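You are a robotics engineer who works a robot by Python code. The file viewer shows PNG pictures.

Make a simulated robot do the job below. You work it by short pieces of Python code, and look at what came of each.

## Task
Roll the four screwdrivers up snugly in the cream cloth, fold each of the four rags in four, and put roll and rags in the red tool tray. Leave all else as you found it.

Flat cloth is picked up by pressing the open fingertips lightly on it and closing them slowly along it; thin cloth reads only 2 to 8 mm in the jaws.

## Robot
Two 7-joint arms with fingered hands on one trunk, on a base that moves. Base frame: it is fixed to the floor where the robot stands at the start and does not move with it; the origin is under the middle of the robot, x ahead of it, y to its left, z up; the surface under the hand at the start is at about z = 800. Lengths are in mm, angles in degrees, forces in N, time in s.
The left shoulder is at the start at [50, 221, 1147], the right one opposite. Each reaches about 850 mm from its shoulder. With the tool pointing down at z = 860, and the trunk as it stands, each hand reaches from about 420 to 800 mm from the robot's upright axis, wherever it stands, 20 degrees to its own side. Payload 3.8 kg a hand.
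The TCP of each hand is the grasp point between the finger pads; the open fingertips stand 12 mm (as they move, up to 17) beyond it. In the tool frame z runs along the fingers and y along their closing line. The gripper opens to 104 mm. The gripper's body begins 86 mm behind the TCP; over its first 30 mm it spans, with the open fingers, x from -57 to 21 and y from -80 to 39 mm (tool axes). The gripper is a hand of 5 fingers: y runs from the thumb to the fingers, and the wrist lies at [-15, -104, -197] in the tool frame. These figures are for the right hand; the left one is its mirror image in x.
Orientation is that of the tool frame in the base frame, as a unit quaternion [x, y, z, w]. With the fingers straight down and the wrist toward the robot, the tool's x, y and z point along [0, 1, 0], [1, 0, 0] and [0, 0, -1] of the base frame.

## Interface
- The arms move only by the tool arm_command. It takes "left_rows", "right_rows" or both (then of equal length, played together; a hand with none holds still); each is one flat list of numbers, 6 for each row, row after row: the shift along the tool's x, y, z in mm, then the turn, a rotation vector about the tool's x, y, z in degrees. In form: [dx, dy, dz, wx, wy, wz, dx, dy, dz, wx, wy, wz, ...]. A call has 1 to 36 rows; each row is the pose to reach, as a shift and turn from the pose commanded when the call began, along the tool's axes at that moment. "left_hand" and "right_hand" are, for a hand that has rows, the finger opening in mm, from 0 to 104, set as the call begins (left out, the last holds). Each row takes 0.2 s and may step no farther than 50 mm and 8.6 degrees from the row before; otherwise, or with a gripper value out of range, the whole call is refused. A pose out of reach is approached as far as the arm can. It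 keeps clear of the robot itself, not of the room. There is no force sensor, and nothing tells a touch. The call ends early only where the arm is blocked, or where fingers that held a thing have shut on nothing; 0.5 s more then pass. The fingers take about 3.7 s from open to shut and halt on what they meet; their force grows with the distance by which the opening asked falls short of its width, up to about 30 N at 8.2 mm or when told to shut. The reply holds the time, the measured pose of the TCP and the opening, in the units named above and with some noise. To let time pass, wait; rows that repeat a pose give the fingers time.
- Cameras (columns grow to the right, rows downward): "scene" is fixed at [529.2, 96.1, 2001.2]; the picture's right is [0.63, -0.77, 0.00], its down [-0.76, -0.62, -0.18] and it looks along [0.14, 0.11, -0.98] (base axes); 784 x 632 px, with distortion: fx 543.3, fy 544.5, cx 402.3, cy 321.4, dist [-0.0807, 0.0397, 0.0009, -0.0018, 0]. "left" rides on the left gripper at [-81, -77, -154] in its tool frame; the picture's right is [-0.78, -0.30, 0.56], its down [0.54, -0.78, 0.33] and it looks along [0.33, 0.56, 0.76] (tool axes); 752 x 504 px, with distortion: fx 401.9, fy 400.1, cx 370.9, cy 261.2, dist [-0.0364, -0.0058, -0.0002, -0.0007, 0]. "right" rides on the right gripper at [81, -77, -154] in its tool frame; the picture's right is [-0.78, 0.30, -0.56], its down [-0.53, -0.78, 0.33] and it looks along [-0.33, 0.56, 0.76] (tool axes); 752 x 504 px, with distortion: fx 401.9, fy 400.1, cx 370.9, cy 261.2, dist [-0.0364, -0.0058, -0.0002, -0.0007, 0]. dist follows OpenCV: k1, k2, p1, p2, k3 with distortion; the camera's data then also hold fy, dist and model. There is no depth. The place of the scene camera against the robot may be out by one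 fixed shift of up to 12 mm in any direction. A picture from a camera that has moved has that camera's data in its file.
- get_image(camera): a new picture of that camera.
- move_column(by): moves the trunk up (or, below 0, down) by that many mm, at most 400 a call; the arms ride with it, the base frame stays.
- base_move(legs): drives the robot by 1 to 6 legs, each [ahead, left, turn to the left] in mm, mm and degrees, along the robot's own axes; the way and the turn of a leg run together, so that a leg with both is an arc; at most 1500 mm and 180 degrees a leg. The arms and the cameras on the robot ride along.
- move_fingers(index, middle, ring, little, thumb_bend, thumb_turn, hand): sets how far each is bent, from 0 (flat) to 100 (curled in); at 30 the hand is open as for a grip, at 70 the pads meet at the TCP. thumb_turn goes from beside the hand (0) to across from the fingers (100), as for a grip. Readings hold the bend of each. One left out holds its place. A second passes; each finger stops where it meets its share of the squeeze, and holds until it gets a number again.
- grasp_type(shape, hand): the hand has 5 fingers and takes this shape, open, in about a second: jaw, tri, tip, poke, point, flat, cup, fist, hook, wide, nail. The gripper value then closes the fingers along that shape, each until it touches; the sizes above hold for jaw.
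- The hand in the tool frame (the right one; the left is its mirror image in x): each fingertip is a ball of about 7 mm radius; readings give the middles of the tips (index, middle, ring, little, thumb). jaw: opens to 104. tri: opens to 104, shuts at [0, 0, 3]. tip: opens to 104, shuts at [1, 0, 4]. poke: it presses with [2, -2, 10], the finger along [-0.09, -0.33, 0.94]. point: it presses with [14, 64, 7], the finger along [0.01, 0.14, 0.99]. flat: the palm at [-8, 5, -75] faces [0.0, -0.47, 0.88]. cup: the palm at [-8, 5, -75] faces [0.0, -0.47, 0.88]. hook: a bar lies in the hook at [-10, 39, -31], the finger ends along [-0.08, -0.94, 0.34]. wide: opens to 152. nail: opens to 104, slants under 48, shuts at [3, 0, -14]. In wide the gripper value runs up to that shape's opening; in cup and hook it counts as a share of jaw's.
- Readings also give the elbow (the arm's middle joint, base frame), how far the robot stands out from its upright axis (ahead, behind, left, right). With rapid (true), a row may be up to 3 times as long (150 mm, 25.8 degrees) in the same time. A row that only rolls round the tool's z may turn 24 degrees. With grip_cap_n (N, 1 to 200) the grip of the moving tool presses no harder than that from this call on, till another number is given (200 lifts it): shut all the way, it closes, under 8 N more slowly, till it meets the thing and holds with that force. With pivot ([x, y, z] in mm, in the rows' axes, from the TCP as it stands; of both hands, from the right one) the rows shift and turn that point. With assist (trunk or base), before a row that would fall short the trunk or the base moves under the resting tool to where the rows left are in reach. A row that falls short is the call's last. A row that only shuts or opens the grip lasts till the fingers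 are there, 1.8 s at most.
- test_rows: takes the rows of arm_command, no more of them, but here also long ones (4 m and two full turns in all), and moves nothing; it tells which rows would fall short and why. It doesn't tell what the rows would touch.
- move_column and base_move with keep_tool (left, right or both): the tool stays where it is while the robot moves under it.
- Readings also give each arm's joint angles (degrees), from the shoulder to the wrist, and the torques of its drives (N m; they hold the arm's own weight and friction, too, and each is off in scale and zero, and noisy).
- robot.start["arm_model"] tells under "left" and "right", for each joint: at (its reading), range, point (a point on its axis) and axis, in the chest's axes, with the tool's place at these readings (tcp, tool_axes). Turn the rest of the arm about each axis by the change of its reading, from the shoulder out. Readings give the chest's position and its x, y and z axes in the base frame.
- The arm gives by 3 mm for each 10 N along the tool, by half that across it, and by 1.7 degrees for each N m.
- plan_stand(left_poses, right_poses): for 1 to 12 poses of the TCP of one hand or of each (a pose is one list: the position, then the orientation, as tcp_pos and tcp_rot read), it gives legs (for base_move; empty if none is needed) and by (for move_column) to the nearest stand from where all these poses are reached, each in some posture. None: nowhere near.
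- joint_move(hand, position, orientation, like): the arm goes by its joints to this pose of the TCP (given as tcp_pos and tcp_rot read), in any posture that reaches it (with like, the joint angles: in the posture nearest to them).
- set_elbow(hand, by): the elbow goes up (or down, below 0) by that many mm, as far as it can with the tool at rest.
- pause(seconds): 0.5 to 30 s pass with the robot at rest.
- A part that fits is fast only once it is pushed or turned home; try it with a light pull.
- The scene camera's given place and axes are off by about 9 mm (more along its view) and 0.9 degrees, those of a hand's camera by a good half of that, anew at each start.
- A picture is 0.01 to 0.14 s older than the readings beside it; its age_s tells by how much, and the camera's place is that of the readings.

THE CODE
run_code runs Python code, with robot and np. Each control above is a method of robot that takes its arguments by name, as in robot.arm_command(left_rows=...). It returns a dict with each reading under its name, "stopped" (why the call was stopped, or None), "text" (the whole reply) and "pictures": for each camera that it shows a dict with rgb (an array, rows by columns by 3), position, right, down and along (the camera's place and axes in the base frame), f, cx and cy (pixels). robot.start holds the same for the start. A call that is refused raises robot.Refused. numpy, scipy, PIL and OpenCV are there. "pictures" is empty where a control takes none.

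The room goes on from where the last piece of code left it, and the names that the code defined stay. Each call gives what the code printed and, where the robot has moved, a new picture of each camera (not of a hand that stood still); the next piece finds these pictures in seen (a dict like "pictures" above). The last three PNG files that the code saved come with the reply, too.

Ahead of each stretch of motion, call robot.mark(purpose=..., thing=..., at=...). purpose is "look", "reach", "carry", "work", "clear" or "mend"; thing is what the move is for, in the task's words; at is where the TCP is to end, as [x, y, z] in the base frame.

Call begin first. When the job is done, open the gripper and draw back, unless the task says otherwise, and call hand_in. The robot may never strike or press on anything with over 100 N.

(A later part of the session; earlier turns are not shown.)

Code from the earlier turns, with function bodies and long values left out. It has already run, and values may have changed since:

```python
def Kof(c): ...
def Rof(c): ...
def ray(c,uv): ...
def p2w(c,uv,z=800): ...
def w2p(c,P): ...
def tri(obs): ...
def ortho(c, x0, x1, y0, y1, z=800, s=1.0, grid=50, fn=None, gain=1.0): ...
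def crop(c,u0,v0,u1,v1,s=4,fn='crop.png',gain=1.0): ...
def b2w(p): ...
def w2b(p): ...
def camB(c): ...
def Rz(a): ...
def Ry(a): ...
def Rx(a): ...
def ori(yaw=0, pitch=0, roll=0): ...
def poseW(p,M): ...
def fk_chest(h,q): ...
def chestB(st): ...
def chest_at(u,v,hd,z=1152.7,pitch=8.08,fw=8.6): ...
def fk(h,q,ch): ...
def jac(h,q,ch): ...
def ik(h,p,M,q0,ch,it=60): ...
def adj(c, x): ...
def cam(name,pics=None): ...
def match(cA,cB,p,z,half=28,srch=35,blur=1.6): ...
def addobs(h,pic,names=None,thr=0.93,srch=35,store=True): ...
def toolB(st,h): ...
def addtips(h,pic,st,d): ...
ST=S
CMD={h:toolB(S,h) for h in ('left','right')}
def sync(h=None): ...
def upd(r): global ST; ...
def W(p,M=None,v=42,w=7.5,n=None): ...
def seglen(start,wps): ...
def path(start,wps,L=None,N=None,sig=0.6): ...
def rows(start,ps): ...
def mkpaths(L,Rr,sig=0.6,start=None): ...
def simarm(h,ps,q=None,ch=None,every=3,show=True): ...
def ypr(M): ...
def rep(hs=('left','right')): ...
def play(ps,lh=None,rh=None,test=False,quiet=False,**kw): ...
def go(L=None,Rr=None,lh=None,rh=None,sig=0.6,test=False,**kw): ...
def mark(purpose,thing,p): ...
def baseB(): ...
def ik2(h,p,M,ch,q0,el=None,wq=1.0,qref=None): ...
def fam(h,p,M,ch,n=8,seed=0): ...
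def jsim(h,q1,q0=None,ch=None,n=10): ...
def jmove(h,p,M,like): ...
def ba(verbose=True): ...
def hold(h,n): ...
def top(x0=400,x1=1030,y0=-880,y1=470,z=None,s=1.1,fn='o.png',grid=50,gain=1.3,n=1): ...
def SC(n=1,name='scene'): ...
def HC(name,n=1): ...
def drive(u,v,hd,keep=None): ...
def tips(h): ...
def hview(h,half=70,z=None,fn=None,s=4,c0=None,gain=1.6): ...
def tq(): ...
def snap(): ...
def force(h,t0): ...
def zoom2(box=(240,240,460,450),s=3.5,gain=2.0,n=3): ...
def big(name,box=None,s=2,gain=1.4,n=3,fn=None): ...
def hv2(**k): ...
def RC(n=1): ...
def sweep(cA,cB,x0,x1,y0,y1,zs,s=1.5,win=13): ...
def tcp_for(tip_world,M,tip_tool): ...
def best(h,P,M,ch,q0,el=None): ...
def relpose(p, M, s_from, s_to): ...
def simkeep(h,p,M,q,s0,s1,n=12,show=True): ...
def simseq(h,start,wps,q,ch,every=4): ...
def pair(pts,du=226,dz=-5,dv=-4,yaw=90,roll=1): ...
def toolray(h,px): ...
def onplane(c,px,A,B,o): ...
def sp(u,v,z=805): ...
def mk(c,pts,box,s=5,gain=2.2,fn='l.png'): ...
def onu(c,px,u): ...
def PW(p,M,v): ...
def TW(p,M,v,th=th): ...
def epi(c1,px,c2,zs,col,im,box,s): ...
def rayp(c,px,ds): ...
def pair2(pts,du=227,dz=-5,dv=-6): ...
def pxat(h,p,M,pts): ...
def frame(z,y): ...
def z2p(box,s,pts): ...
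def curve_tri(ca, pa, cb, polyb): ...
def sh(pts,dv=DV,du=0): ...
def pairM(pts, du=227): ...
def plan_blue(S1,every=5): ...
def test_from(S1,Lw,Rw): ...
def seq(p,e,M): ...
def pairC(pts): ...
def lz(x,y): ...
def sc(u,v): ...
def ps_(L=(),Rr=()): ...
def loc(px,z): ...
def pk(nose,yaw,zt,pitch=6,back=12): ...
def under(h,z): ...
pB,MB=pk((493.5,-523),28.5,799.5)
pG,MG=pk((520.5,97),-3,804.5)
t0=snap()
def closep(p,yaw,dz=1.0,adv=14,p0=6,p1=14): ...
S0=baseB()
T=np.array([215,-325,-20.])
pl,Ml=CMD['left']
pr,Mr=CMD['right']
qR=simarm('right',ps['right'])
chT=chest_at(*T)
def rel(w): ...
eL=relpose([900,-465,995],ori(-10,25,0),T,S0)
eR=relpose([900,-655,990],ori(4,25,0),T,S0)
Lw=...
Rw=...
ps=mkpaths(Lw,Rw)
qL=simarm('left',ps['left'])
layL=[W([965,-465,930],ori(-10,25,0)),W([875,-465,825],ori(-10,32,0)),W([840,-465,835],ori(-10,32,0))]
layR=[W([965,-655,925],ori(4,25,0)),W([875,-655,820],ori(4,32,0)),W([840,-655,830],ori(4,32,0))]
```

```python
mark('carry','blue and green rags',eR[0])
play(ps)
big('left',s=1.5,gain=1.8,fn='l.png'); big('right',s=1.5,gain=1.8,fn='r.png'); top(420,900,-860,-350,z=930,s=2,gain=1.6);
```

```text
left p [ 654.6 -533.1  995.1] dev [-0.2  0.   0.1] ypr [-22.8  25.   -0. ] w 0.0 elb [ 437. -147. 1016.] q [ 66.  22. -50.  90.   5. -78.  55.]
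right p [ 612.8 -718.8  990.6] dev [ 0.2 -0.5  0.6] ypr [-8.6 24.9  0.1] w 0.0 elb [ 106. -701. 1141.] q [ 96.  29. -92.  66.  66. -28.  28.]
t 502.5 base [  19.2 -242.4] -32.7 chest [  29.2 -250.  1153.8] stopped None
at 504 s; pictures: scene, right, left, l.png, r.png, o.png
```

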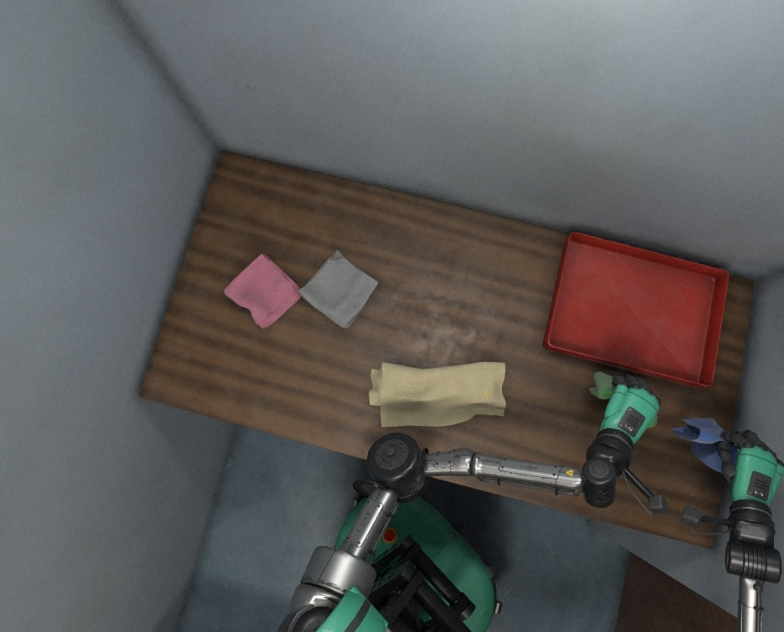

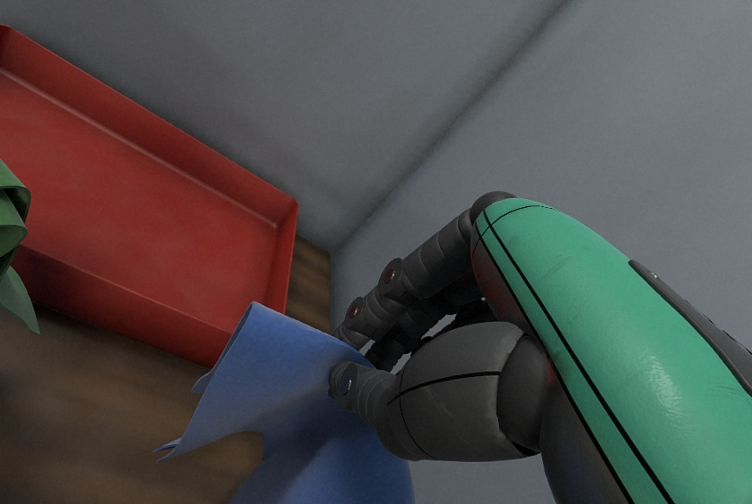

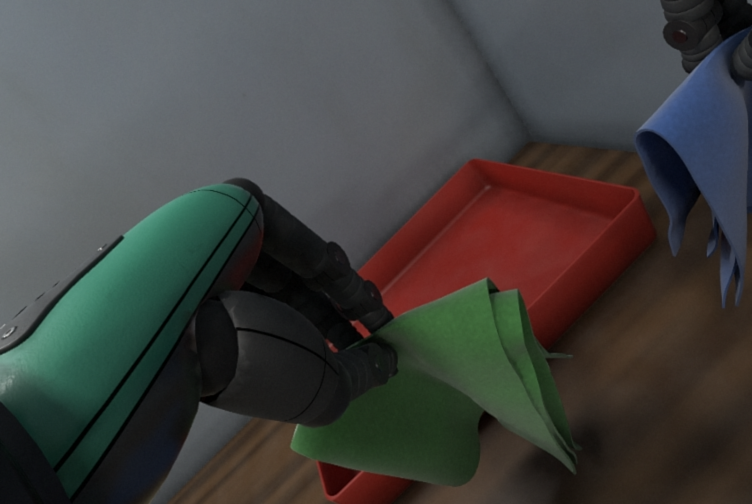

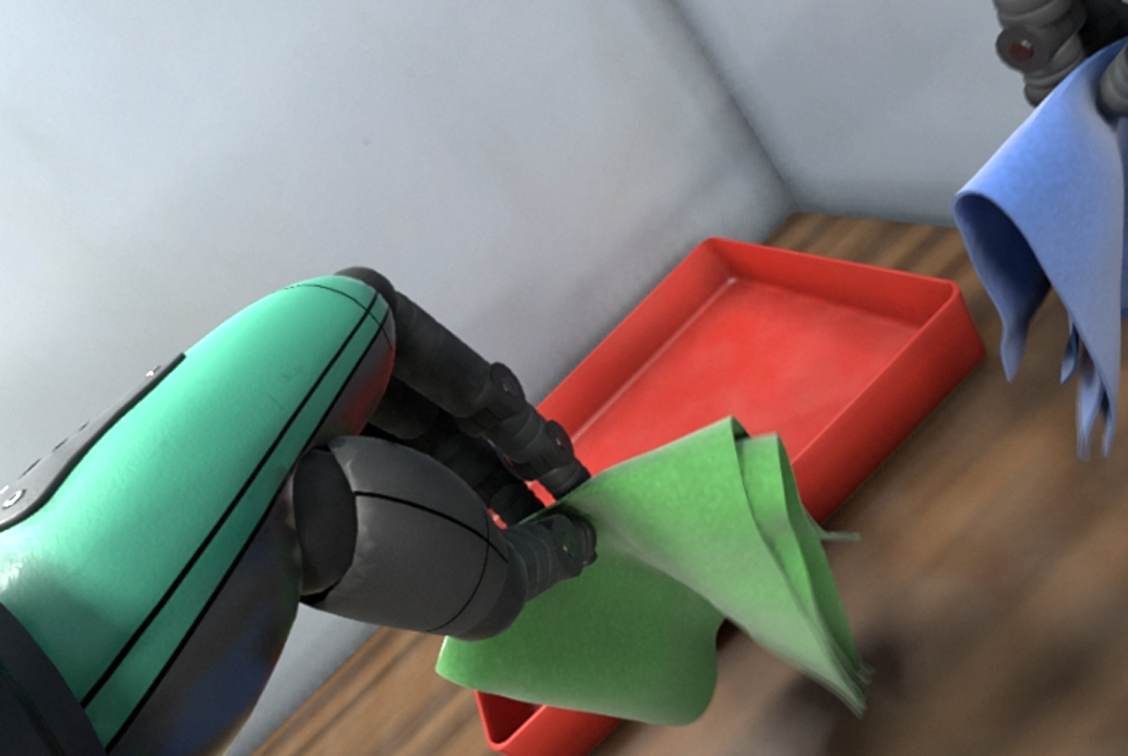

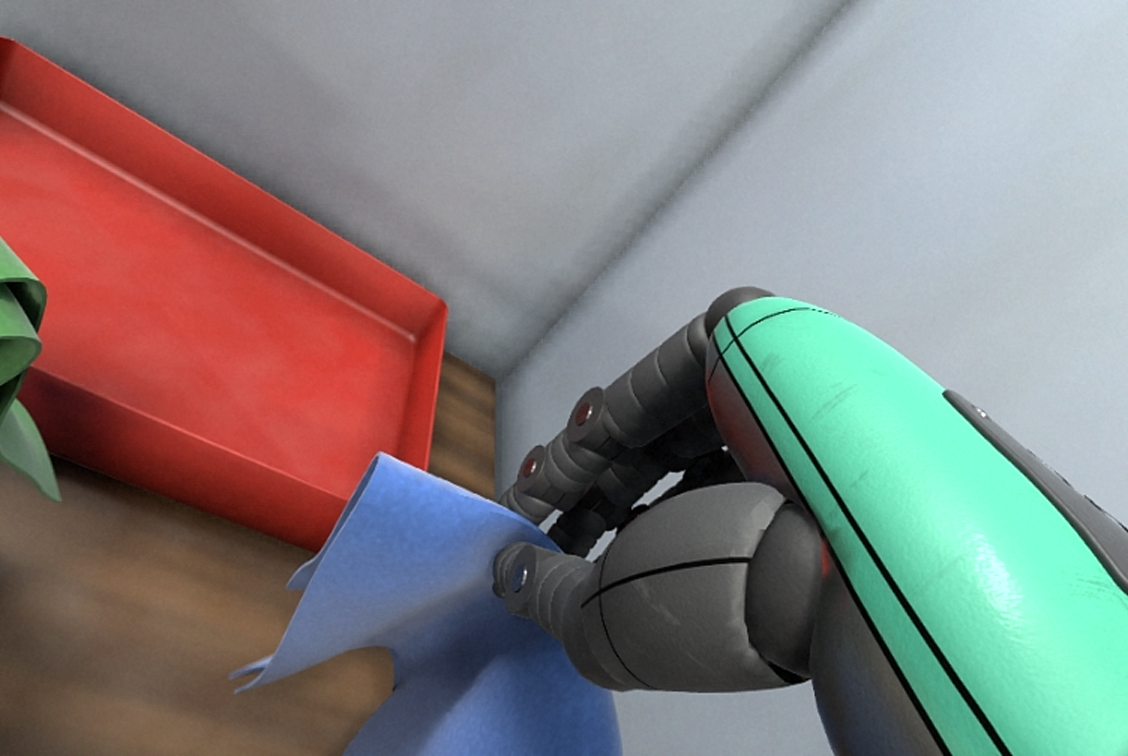

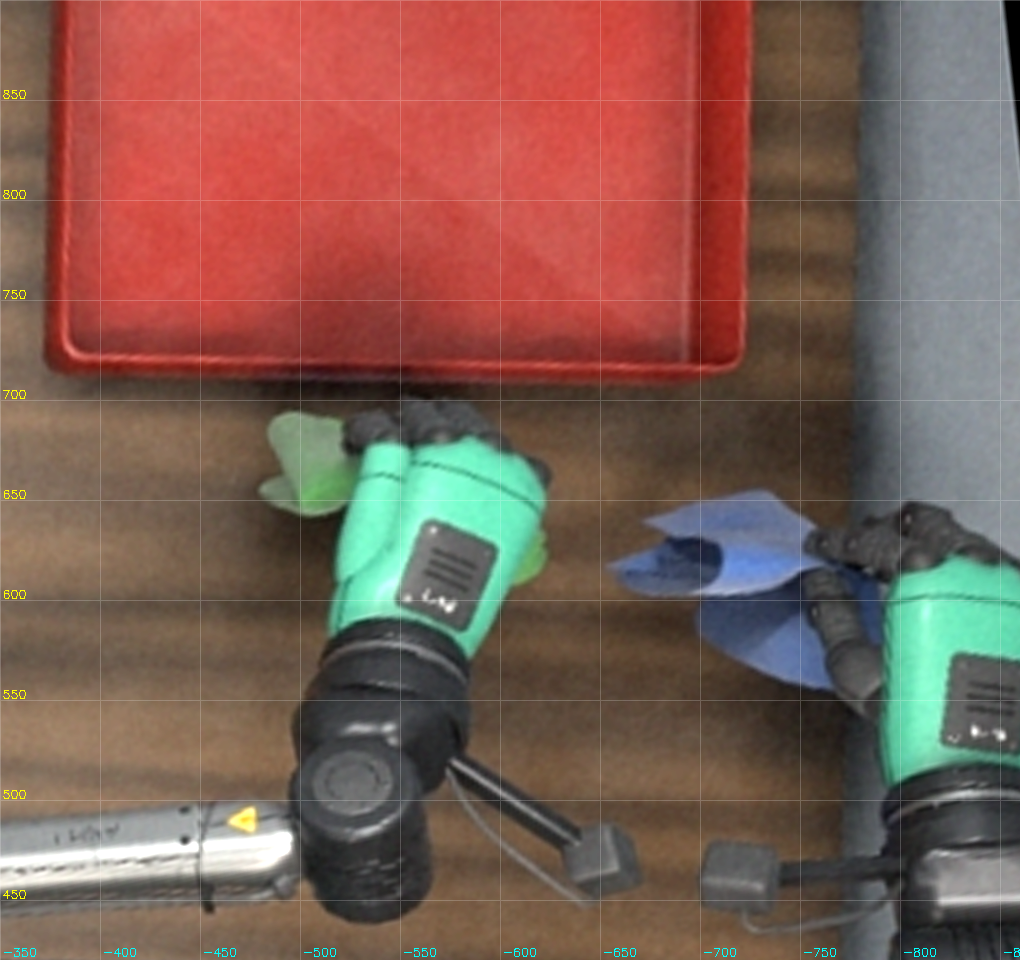

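```python
mark('carry','blue and green rags',[900,-655,990])
r=upd(robot.set_elbow(hand='right',by=-120)); print(r['stopped']); rep(('right',))
assert ST['right_elbow'][2]<1060
drive(*T)
```

```text
None
right p [ 612.9 -718.9  989.8] dev [ 0.3 -0.6 -0.2] ypr [-8.6 24.8 -0.1] w 0.0 elb [ 125. -652. 1027.] q [ 68.  16. -37.  66.  40. -49.   3.]
t 505.6 base [  19.2 -242.4] -32.7 chest [  29.5 -250.3 1153.3] stopped None
leg [210.6  14.4] 12.84310765425868
left p [ 896.8 -464.2  994.8] dev [0. 0. 0.] ypr [-9.9 25.   0. ] w 0.0 elb [ 598. -137. 1016.] q [ 66.  22. -50.  90.   5. -78.  55.]
right p [ 897.8 -654.7  989.7] dev [0. 0. 0.] ypr [ 4.2 24.8 -0.1] w 0.0 elb [ 407. -699. 1027.] q [ 68.  16. -37.  66.  40. -49.   3.]
t 508.5 base [ 213.  -323.1] -20.0 chest [ 224.4 -327.7 1153.4] stopped None
at 508 s; pictures: scene, right, left
```

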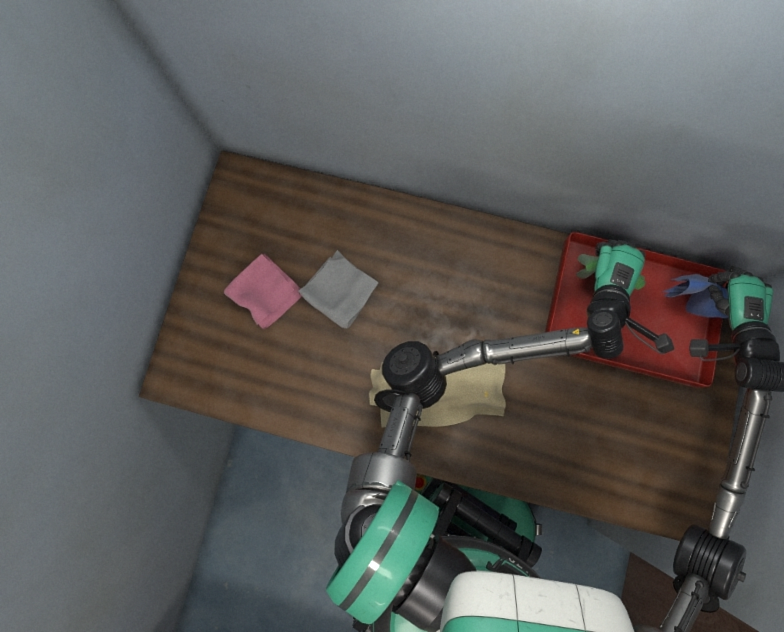

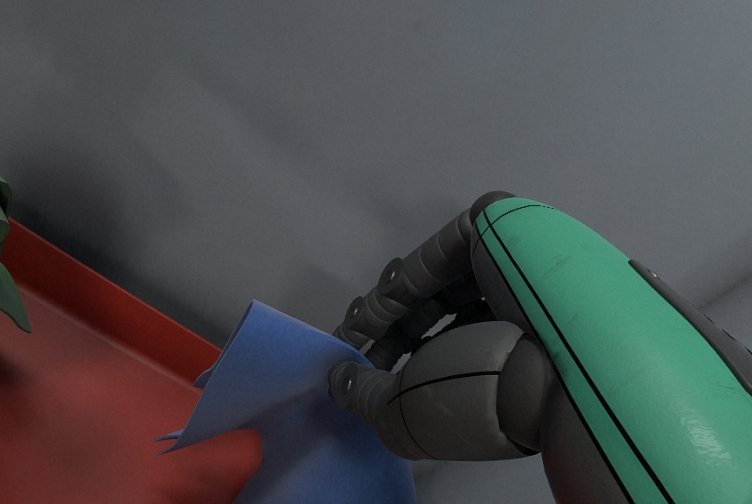

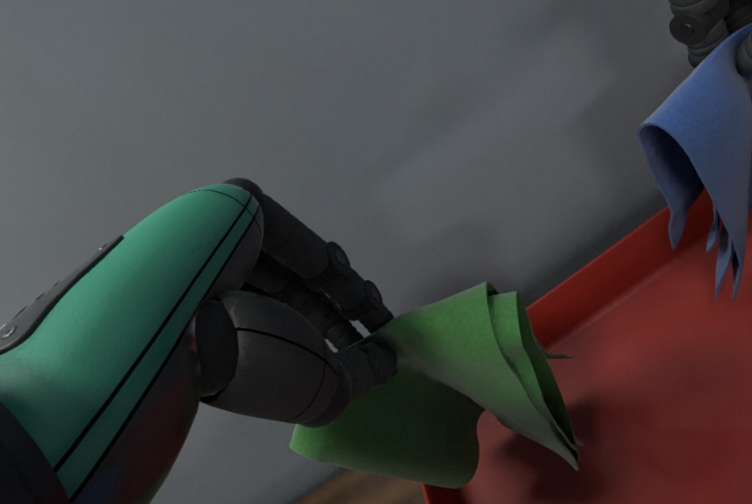

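```python
cl=HC('left',4); cr=HC('right',4); cs=HC('scene',4)
for nm,a,b_ in [('blue corner',(733,298),(157,453)),('blue corner2',(717,296),(154,439)),('blue top corner',(672,248),(194,387)),('blue fold L',(641,130),(250,304)),('green corner',(578,469),(31,331))]:
    print(nm,tri([(cl,np.array(a,float)),(cr,np.array(b_,float))]))
mk(cl,[],(400,150,752,504),s=3,gain=3,fn='l.png'); mk(cr,[],(0,160,420,504),s=3,gain=3,fn='r.png')
P=[tips('left')[4],tips('right')[4],tips('right')[0],cl['position'],cr['position']]
mk(cs,P,(540,220,784,400),s=5,gain=1.8,fn='s.png');
```

```text
blue corner (array([ 883.9, -614. ,  876.3]), [array([5.8, 2.8]), array([ 1.8, -5.7])])
blue corner2 (array([ 887.3, -608.6,  880.7]), [array([5.7, 2.9]), array([ 1.9, -5.6])])
blue top corner (array([ 911.6, -610.4,  901. ]), [array([6.6, 3.3]), array([ 2.2, -6.6])])
blue fold L (array([ 883.5, -600.9,  998.5]), [array([8.5, 4.7]), array([ 3.5, -8.9])])
green corner (array([ 878.1, -513.7,  883.1]), [array([  2., -55.]), array([-73.6,  15.2])])
at 509 s; pictures: l.png, r.png, s.png
```

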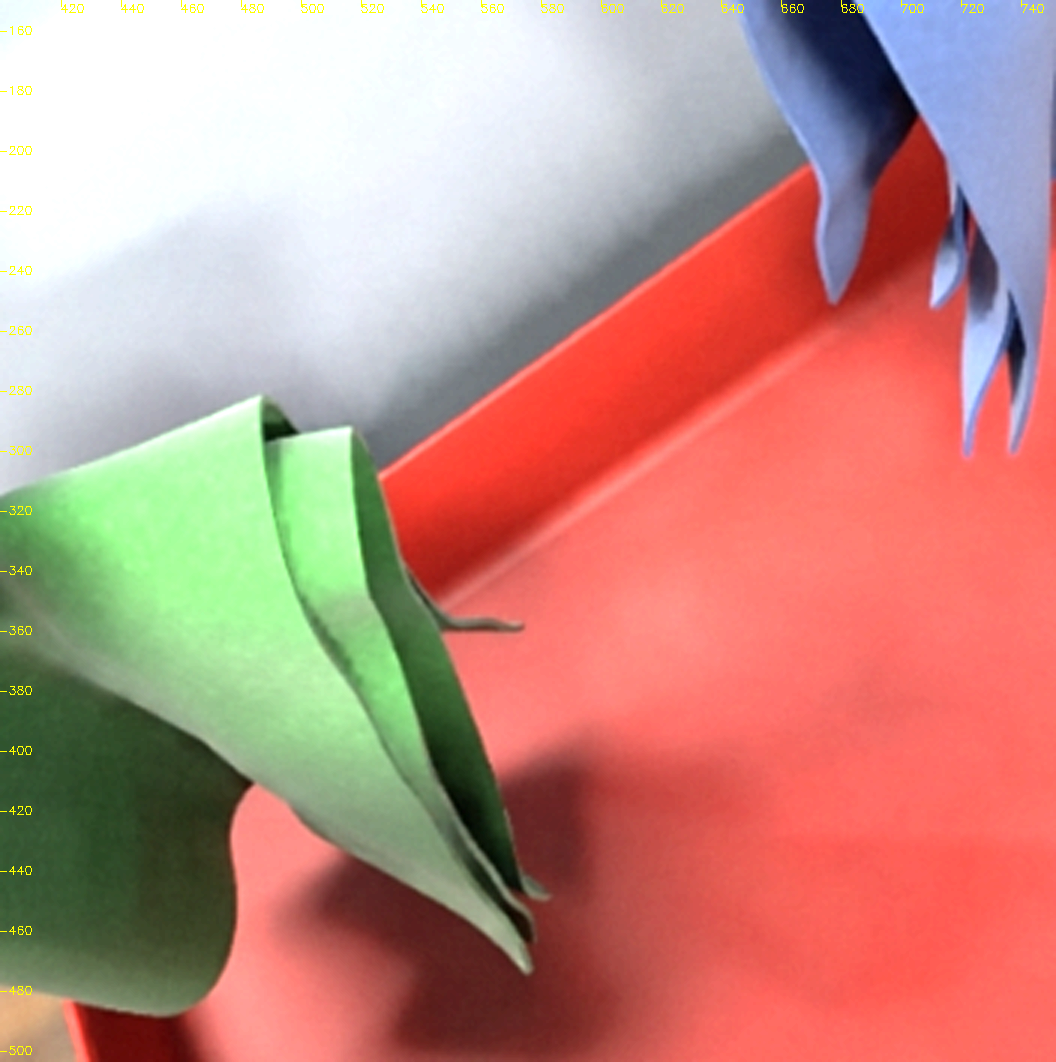

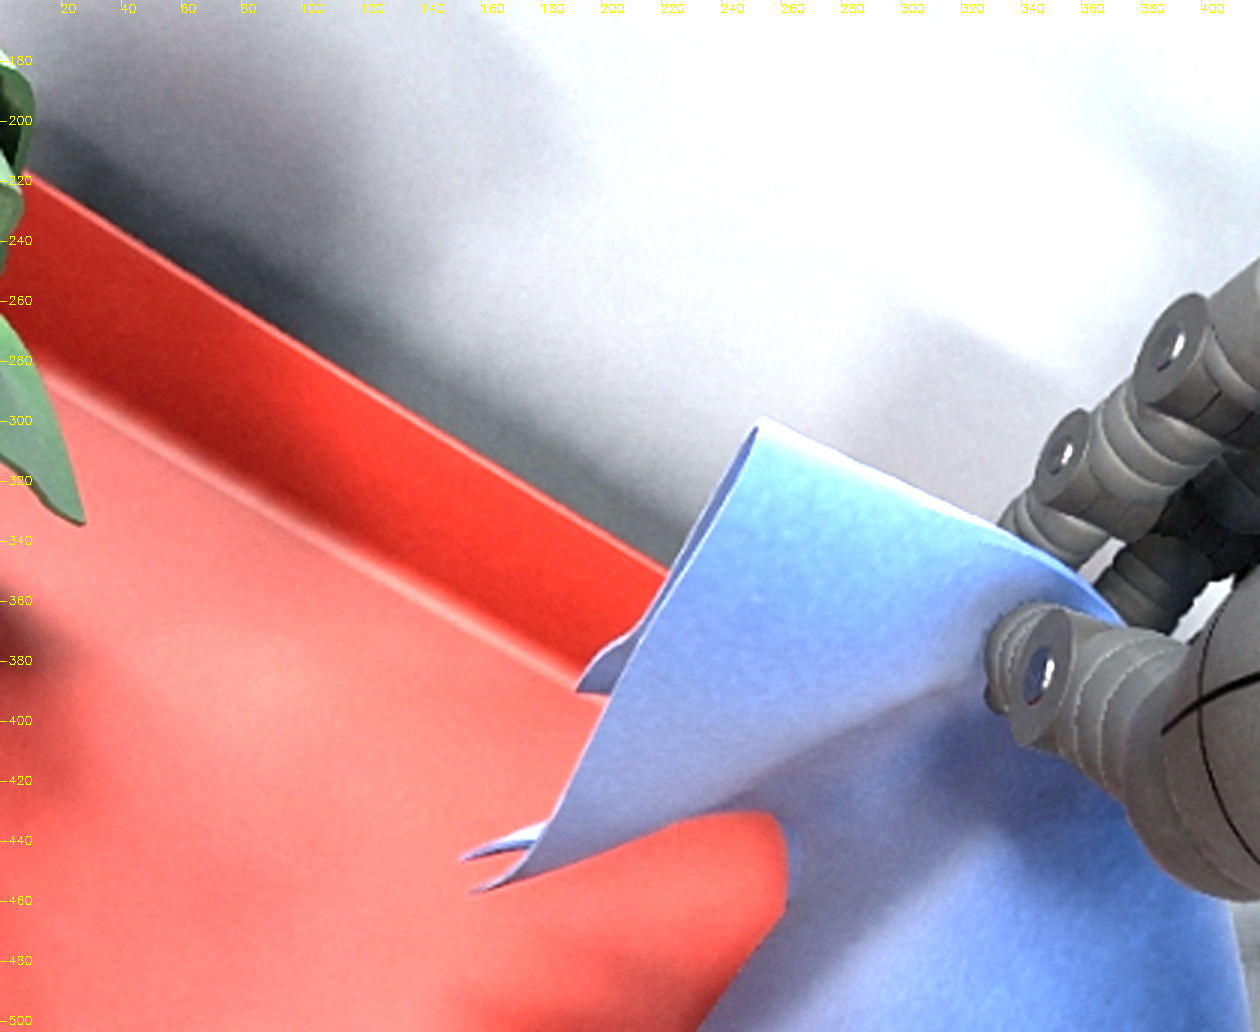

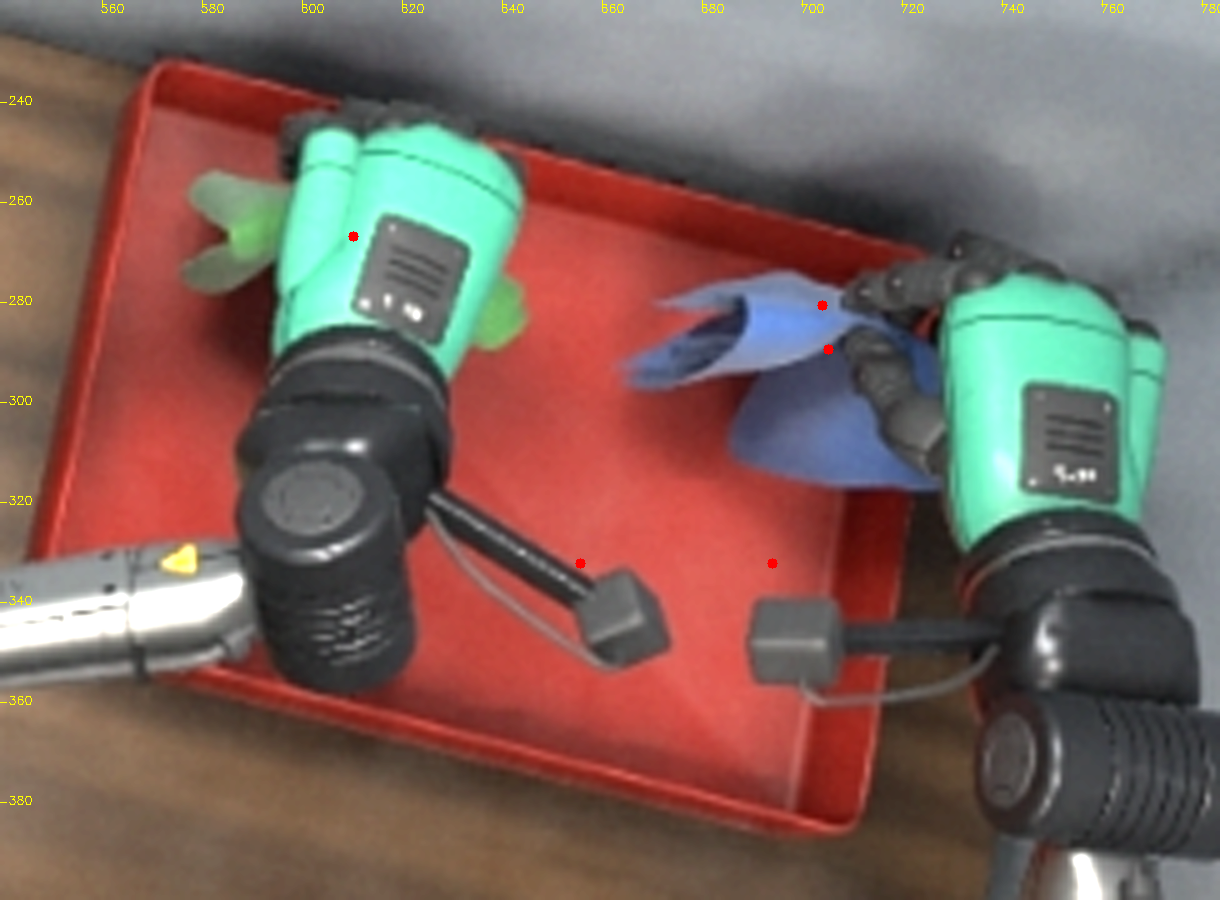

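```python
for z in (846,850,855):
    print(z,'L',p2w(cl,np.array([(525,309),(668,205)],float),z).round(1).tolist(),'R',p2w(cr,np.array([(7,216),(222,349)],float),z).round(1).tolist())
for z in (797,801,805):
    print(z,'L',p2w(cl,np.array([(547,352),(672,260)],float),z).round(1).tolist(),'R',p2w(cr,np.array([(20,287),(190,389)],float),z).round(1).tolist())
print('scene rim',p2w(cs,np.array([(571,232),(727,270),(711,386),(544,345)],float),855).round())
print('scene floor',p2w(cs,np.array([(571,241),(699,381),(708,318)],float),805).round())
for d in (150,180,210,240): print(d,rayp(cl,(578,469),[d]).round(),rayp(cl,(470,485),[d]).round(),rayp(cl,(573,359),[d]).round())
print(tri([(cl,np.array((573,359.))),(cr,np.array((28,334.)))]))
```

```text
846 L [[997.5, -529.7, 846.0], [995.4, -663.8, 846.0]] R [[987.1, -451.7, 846.0], [986.4, -621.9, 846.0]]
850 L [[993.7, -529.6, 850.0], [991.6, -661.5, 850.0]] R [[983.7, -453.8, 850.0], [983.0, -621.3, 850.0]]
855 L [[988.9, -529.4, 855.0], [986.9, -658.7, 855.0]] R [[979.4, -456.5, 855.0], [978.7, -620.6, 855.0]]
797 L [[989.3, -521.5, 797.0], [991.2, -648.1, 797.0]] R [[980.4, -478.0, 797.0], [977.1, -622.1, 797.0]]
801 L [[986.1, -521.5, 801.0], [988.1, -646.4, 801.0]] R [[977.6, -479.4, 801.0], [974.3, -621.7, 801.0]]
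805 L [[983.0, -521.5, 805.0], [984.9, -644.7, 805.0]] R [[974.8, -480.8, 805.0], [971.6, -621.2, 805.0]]
scene rim [[ 995. -405.  855.]
 [ 994. -764.  855.]
 [ 731. -762.  855.]
 [ 734. -393.  855.]]
scene floor [[ 994. -421.  805.]
 [ 745. -761.  805.]
 [ 891. -762.  805.]]
150 [[ 816. -505.  966.]] [[ 824. -475.  977.]] [[ 839. -526.  979.]]
180 [[ 829. -503.  939.]] [[ 838. -466.  953.]] [[ 857. -527.  955.]]
210 [[ 842. -500.  912.]] [[ 852. -457.  928.]] [[ 874. -528.  931.]]
240 [[ 854. -497.  885.]] [[ 867. -448.  903.]] [[ 891. -529.  906.]]
(array([ 898.8, -530.5,  890.5]), [array([5.1, 3.7]), array([ 3.1, -6.3])])
at 509 s; pictures: none, as the robot has not moved
```

```python
pts=[(955,-473,960,28,30),(970,-475,921,30,22),(925,-475,897,30,26),(870,-475,856,25,26),(822,-475,820,19,22)]
Lw=[W((u,v,z),ori(-10,p,0),v=s) for u,v,z,p,s in pts]
Rw=[W((u-10,v-185,z-3),ori(4,p,0),v=s) for u,v,z,p,s in pts]
ps=mkpaths(Lw,Rw); simarm('left',ps['left']); simarm('right',ps['right']); play(ps,test=True)
```

```text
left 0 [ 910.7 -466.3  986.5] q [ 66.  21. -51.  86.   5. -74.  56.] err 0.0 0.0 elb [ 599. -140. 1016.] wr [ 736. -421. 1119.]
left 3 [ 962.8 -474.1  938. ] q [ 66.  17. -53.  71.  -1. -60.  59.] err 0.0 0.0 elb [ 595. -159. 1012.] wr [ 781. -427. 1060.]
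left 6 [ 923.5 -475.   895. ] q [ 59.  19. -55.  79.  -7. -62.  65.] err 0.0 0.0 elb [ 579. -143.  983.] wr [ 741. -428. 1015.]
left 9 [ 864.5 -475.   851.9] q [ 53.  21. -56.  87.  -7. -69.  67.] err 0.0 0.0 elb [ 562. -129.  960.] wr [ 694. -430.  989.]
left 12 [ 822. -475.  820.] q [ 49.  21. -57.  91.  -6. -73.  67.] err 0.1 0.0 elb [ 550. -124.  946.] wr [ 664. -432.  973.]
right 0 [ 909.1 -655.5  981.9] q [ 69.  15. -38.  62.  41. -46.   1.] err 0.0 0.0 elb [ 413. -692. 1029.] wr [ 731. -683. 1115.]
right 3 [ 952.8 -659.1  935. ] q [ 73.   6. -38.  39.  48. -31. -13.] err 0.0 0.0 elb [ 439. -656. 1045.] wr [ 767. -687. 1057.]
right 6 [ 913.5 -660.   892. ] q [ 61.  14. -38.  56.  41. -31.  -4.] err 0.0 0.0 elb [ 398. -680.  993.] wr [ 727. -688. 1012.]
right 9 [ 854.5 -660.   848.9] q [ 51.  21. -37.  72.  36. -37.   3.] err 0.0 0.0 elb [ 352. -701.  959.] wr [ 680. -687.  986.]
right 12 [ 812. -660.  817.] q [ 45.  25. -37.  79.  35. -42.   6.] err 0.1 0.0 elb [ 323. -712.  946.] wr [ 650. -686.  970.]
13 rows: every row is in reach
left fingertips at the last pose, as now bent (base frame): [[952.0, -84.0, 818.0], [948.0, -65.0, 816.0], [938.0, -53.0, 821.0], [932.0, -39.0, 833.0], [936.0, -81.0, 814.0]]
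right fingertips at the last pose, as now bent (base frame): [[1019.0, -242.0, 815.0], [1026.0, -259.0, 815.0], [1030.0, -274.0, 817.0], [1034.0, -290.0, 829.0], [1009.0, -255.0, 812.0]]
at 509 s; pictures: scene
```

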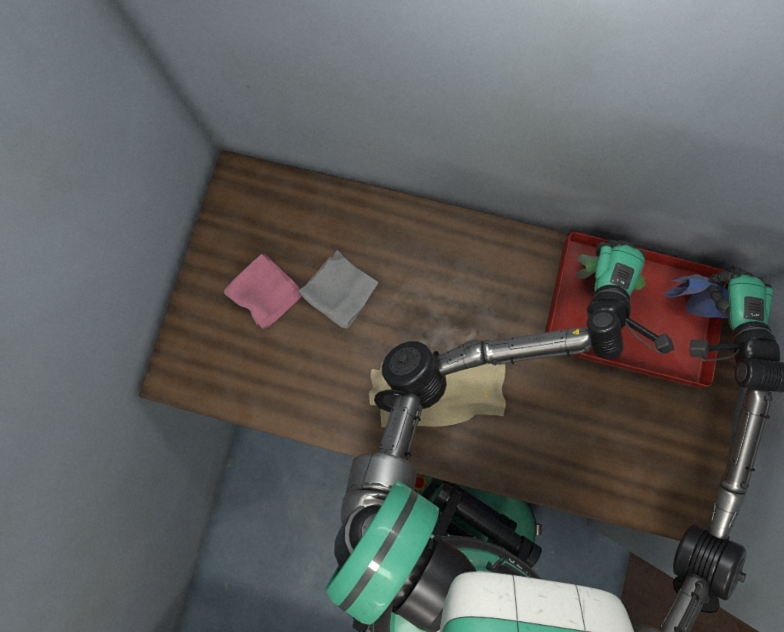

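```python
pts=[(962,-473,958,28,30),(974,-475,921,30,17),(930,-475,898,30,20),(872,-475,857,25,24),(822,-475,820,19,20)]
Lw=[W((u,v,z),ori(-10,p,0),v=s) for u,v,z,p,s in pts]
Rw=[W((u-10,v-185,z-3),ori(4,p,0),v=s) for u,v,z,p,s in pts]
mark('carry','blue and green rags',Rw[-1]['p'])
go(Lw,Rw)
top(700,1030,-820,-370,z=808,s=2.6,gain=1.8,n=4); big('left',s=1.5,gain=2.2,fn='l.png'); big('right',s=1.5,gain=2.2,fn='r.png')
```

```text
left p [ 821.5 -475.   821.6] dev [-0.5 -0.   1.6] ypr [-10.1  19.    0. ] w 0.0 elb [ 549. -125.  946.] q [ 49.  21. -57.  91.  -6. -73.  67.]
right p [ 811.4 -659.9  819.6] dev [-0.6  0.1  2.6] ypr [ 4.2 19.3 -0.2] w 0.0 elb [ 322. -710.  944.] q [ 45.  24. -36.  80.  35. -43.   5.]
t 513.0 base [ 213.  -323.1] -20.0 chest [ 223.8 -327.2 1153.4] stopped None
at 513 s; pictures: scene, right, left, o.png, l.png, r.png
```

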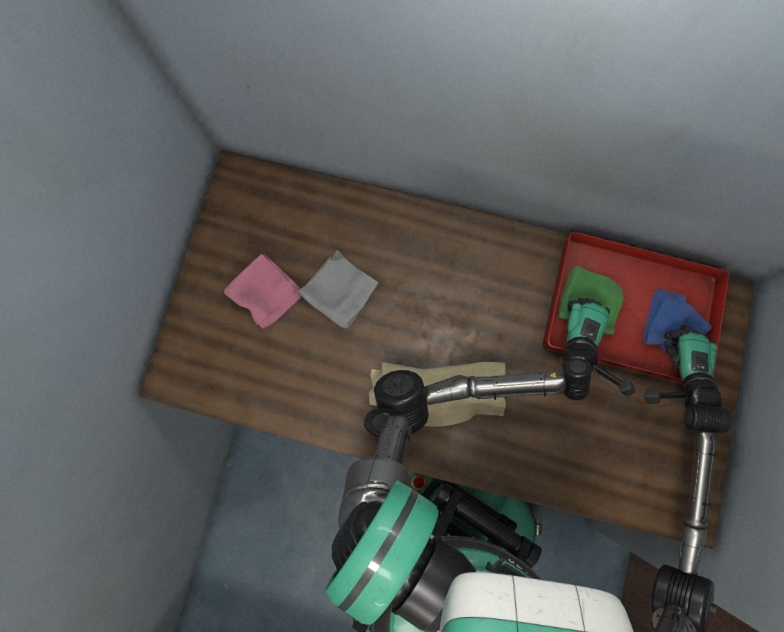

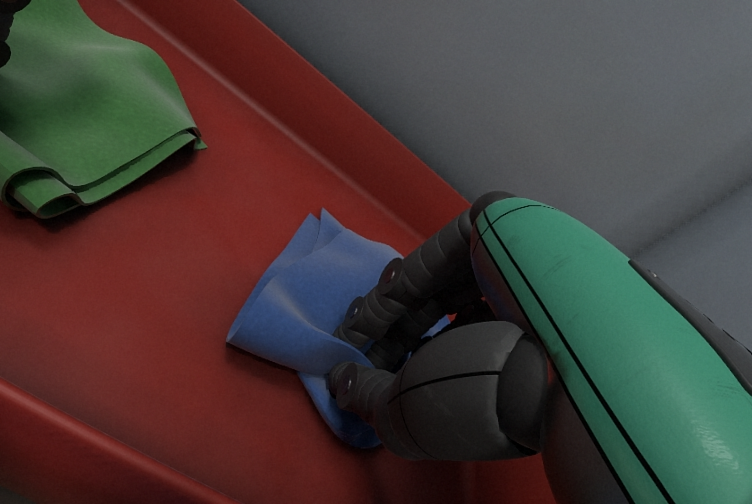

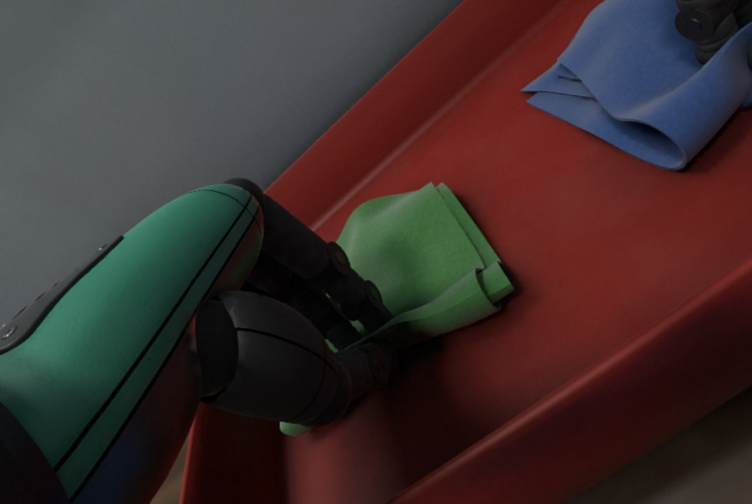

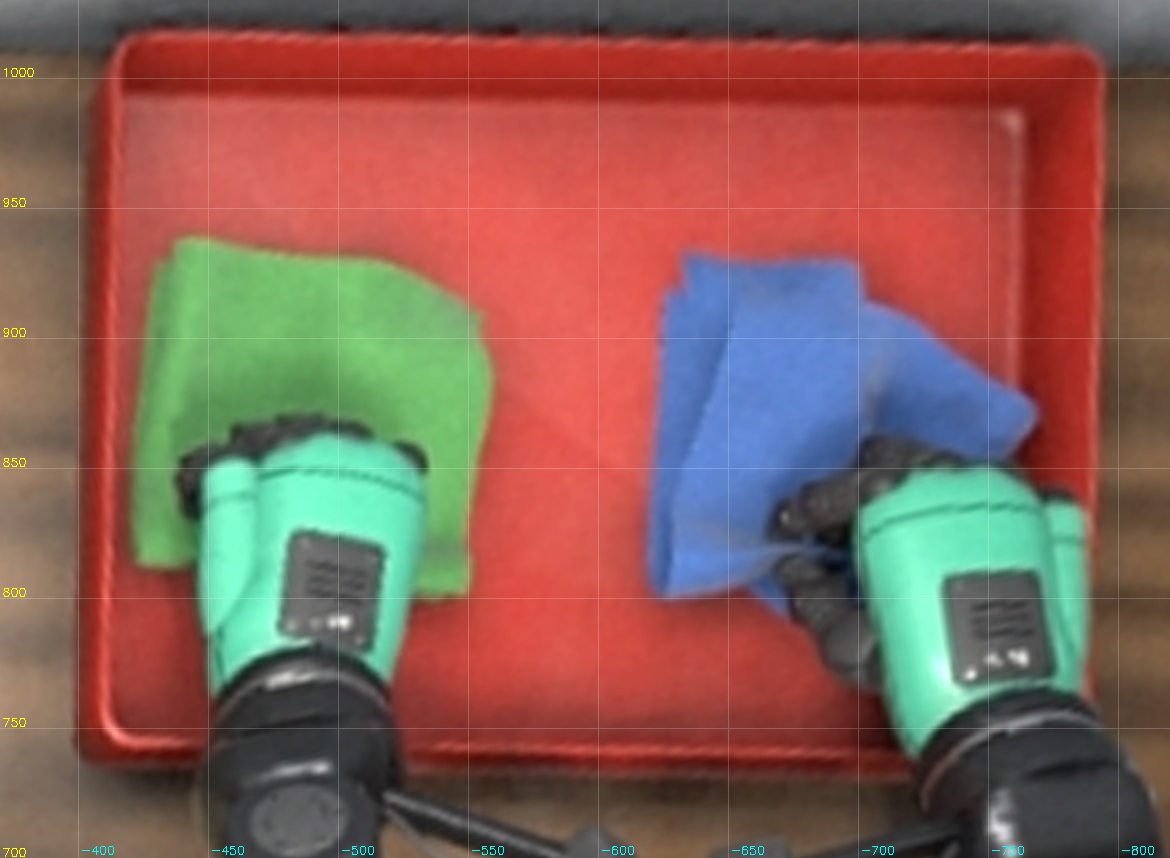

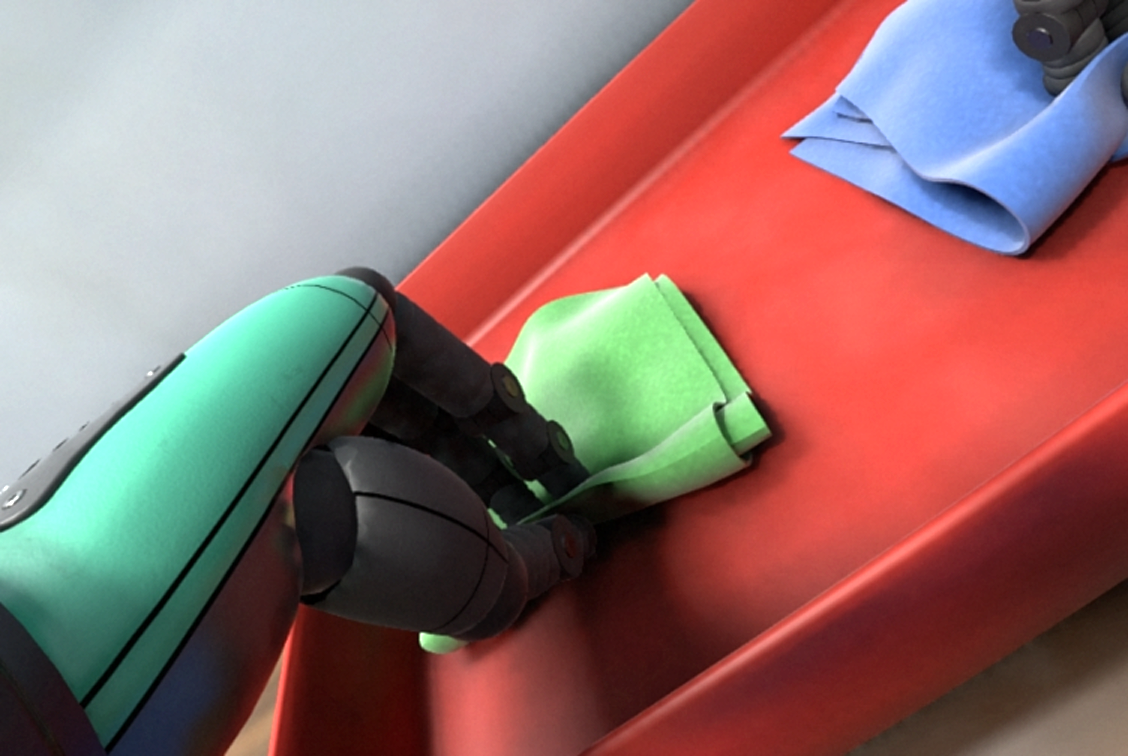

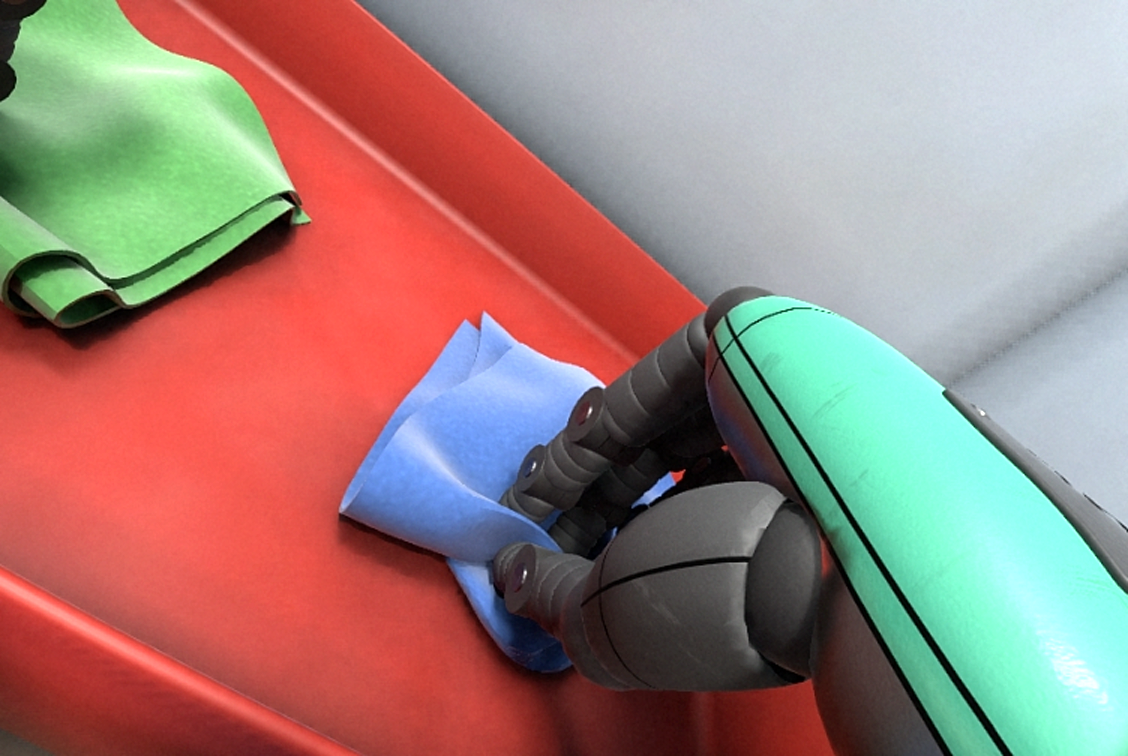

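```python
cl=HC('left',6); cr=HC('right',6); cs=HC('scene',10)
mk(cr,[],(200,180,520,480),s=3.6,gain=2.6,fn='r.png'); mk(cl,[],(500,0,752,190),s=4.6,gain=2.6,fn='l.png'); mk(cs,[],(630,275,730,385),s=9,gain=2.2,fn='s.png')
print(tips('left'),tips('right'))
print(p2w(cr,np.array([(298,372),(320,420),(350,445),(380,445),(228,343),(323,208),(310,212)],float),808))
```

```text
[[ 824.8 -482.   819.1]
 [ 829.4 -462.3  817.4]
 [ 826.3 -446.7  821.8]
 [ 827.2 -433.   833.4]
 [ 812.3 -472.   815.5]] [[ 818.3 -654.   817.5]
 [ 818.5 -670.9  817.9]
 [ 814.1 -686.8  818.5]
 [ 812.2 -702.7  832.1]
 [ 803.6 -660.8  813.1]]
[[ 795.6 -640.1  808. ]
 [ 781.5 -655.7  808. ]
 [ 778.5 -671.6  808. ]
 [ 785.5 -686.3  808. ]
 [ 790.1 -609.4  808. ]
 [ 911.3 -618.4  808. ]
 [ 898.5 -612.5  808. ]]
at 513 s; pictures: r.png, l.png, s.png
```

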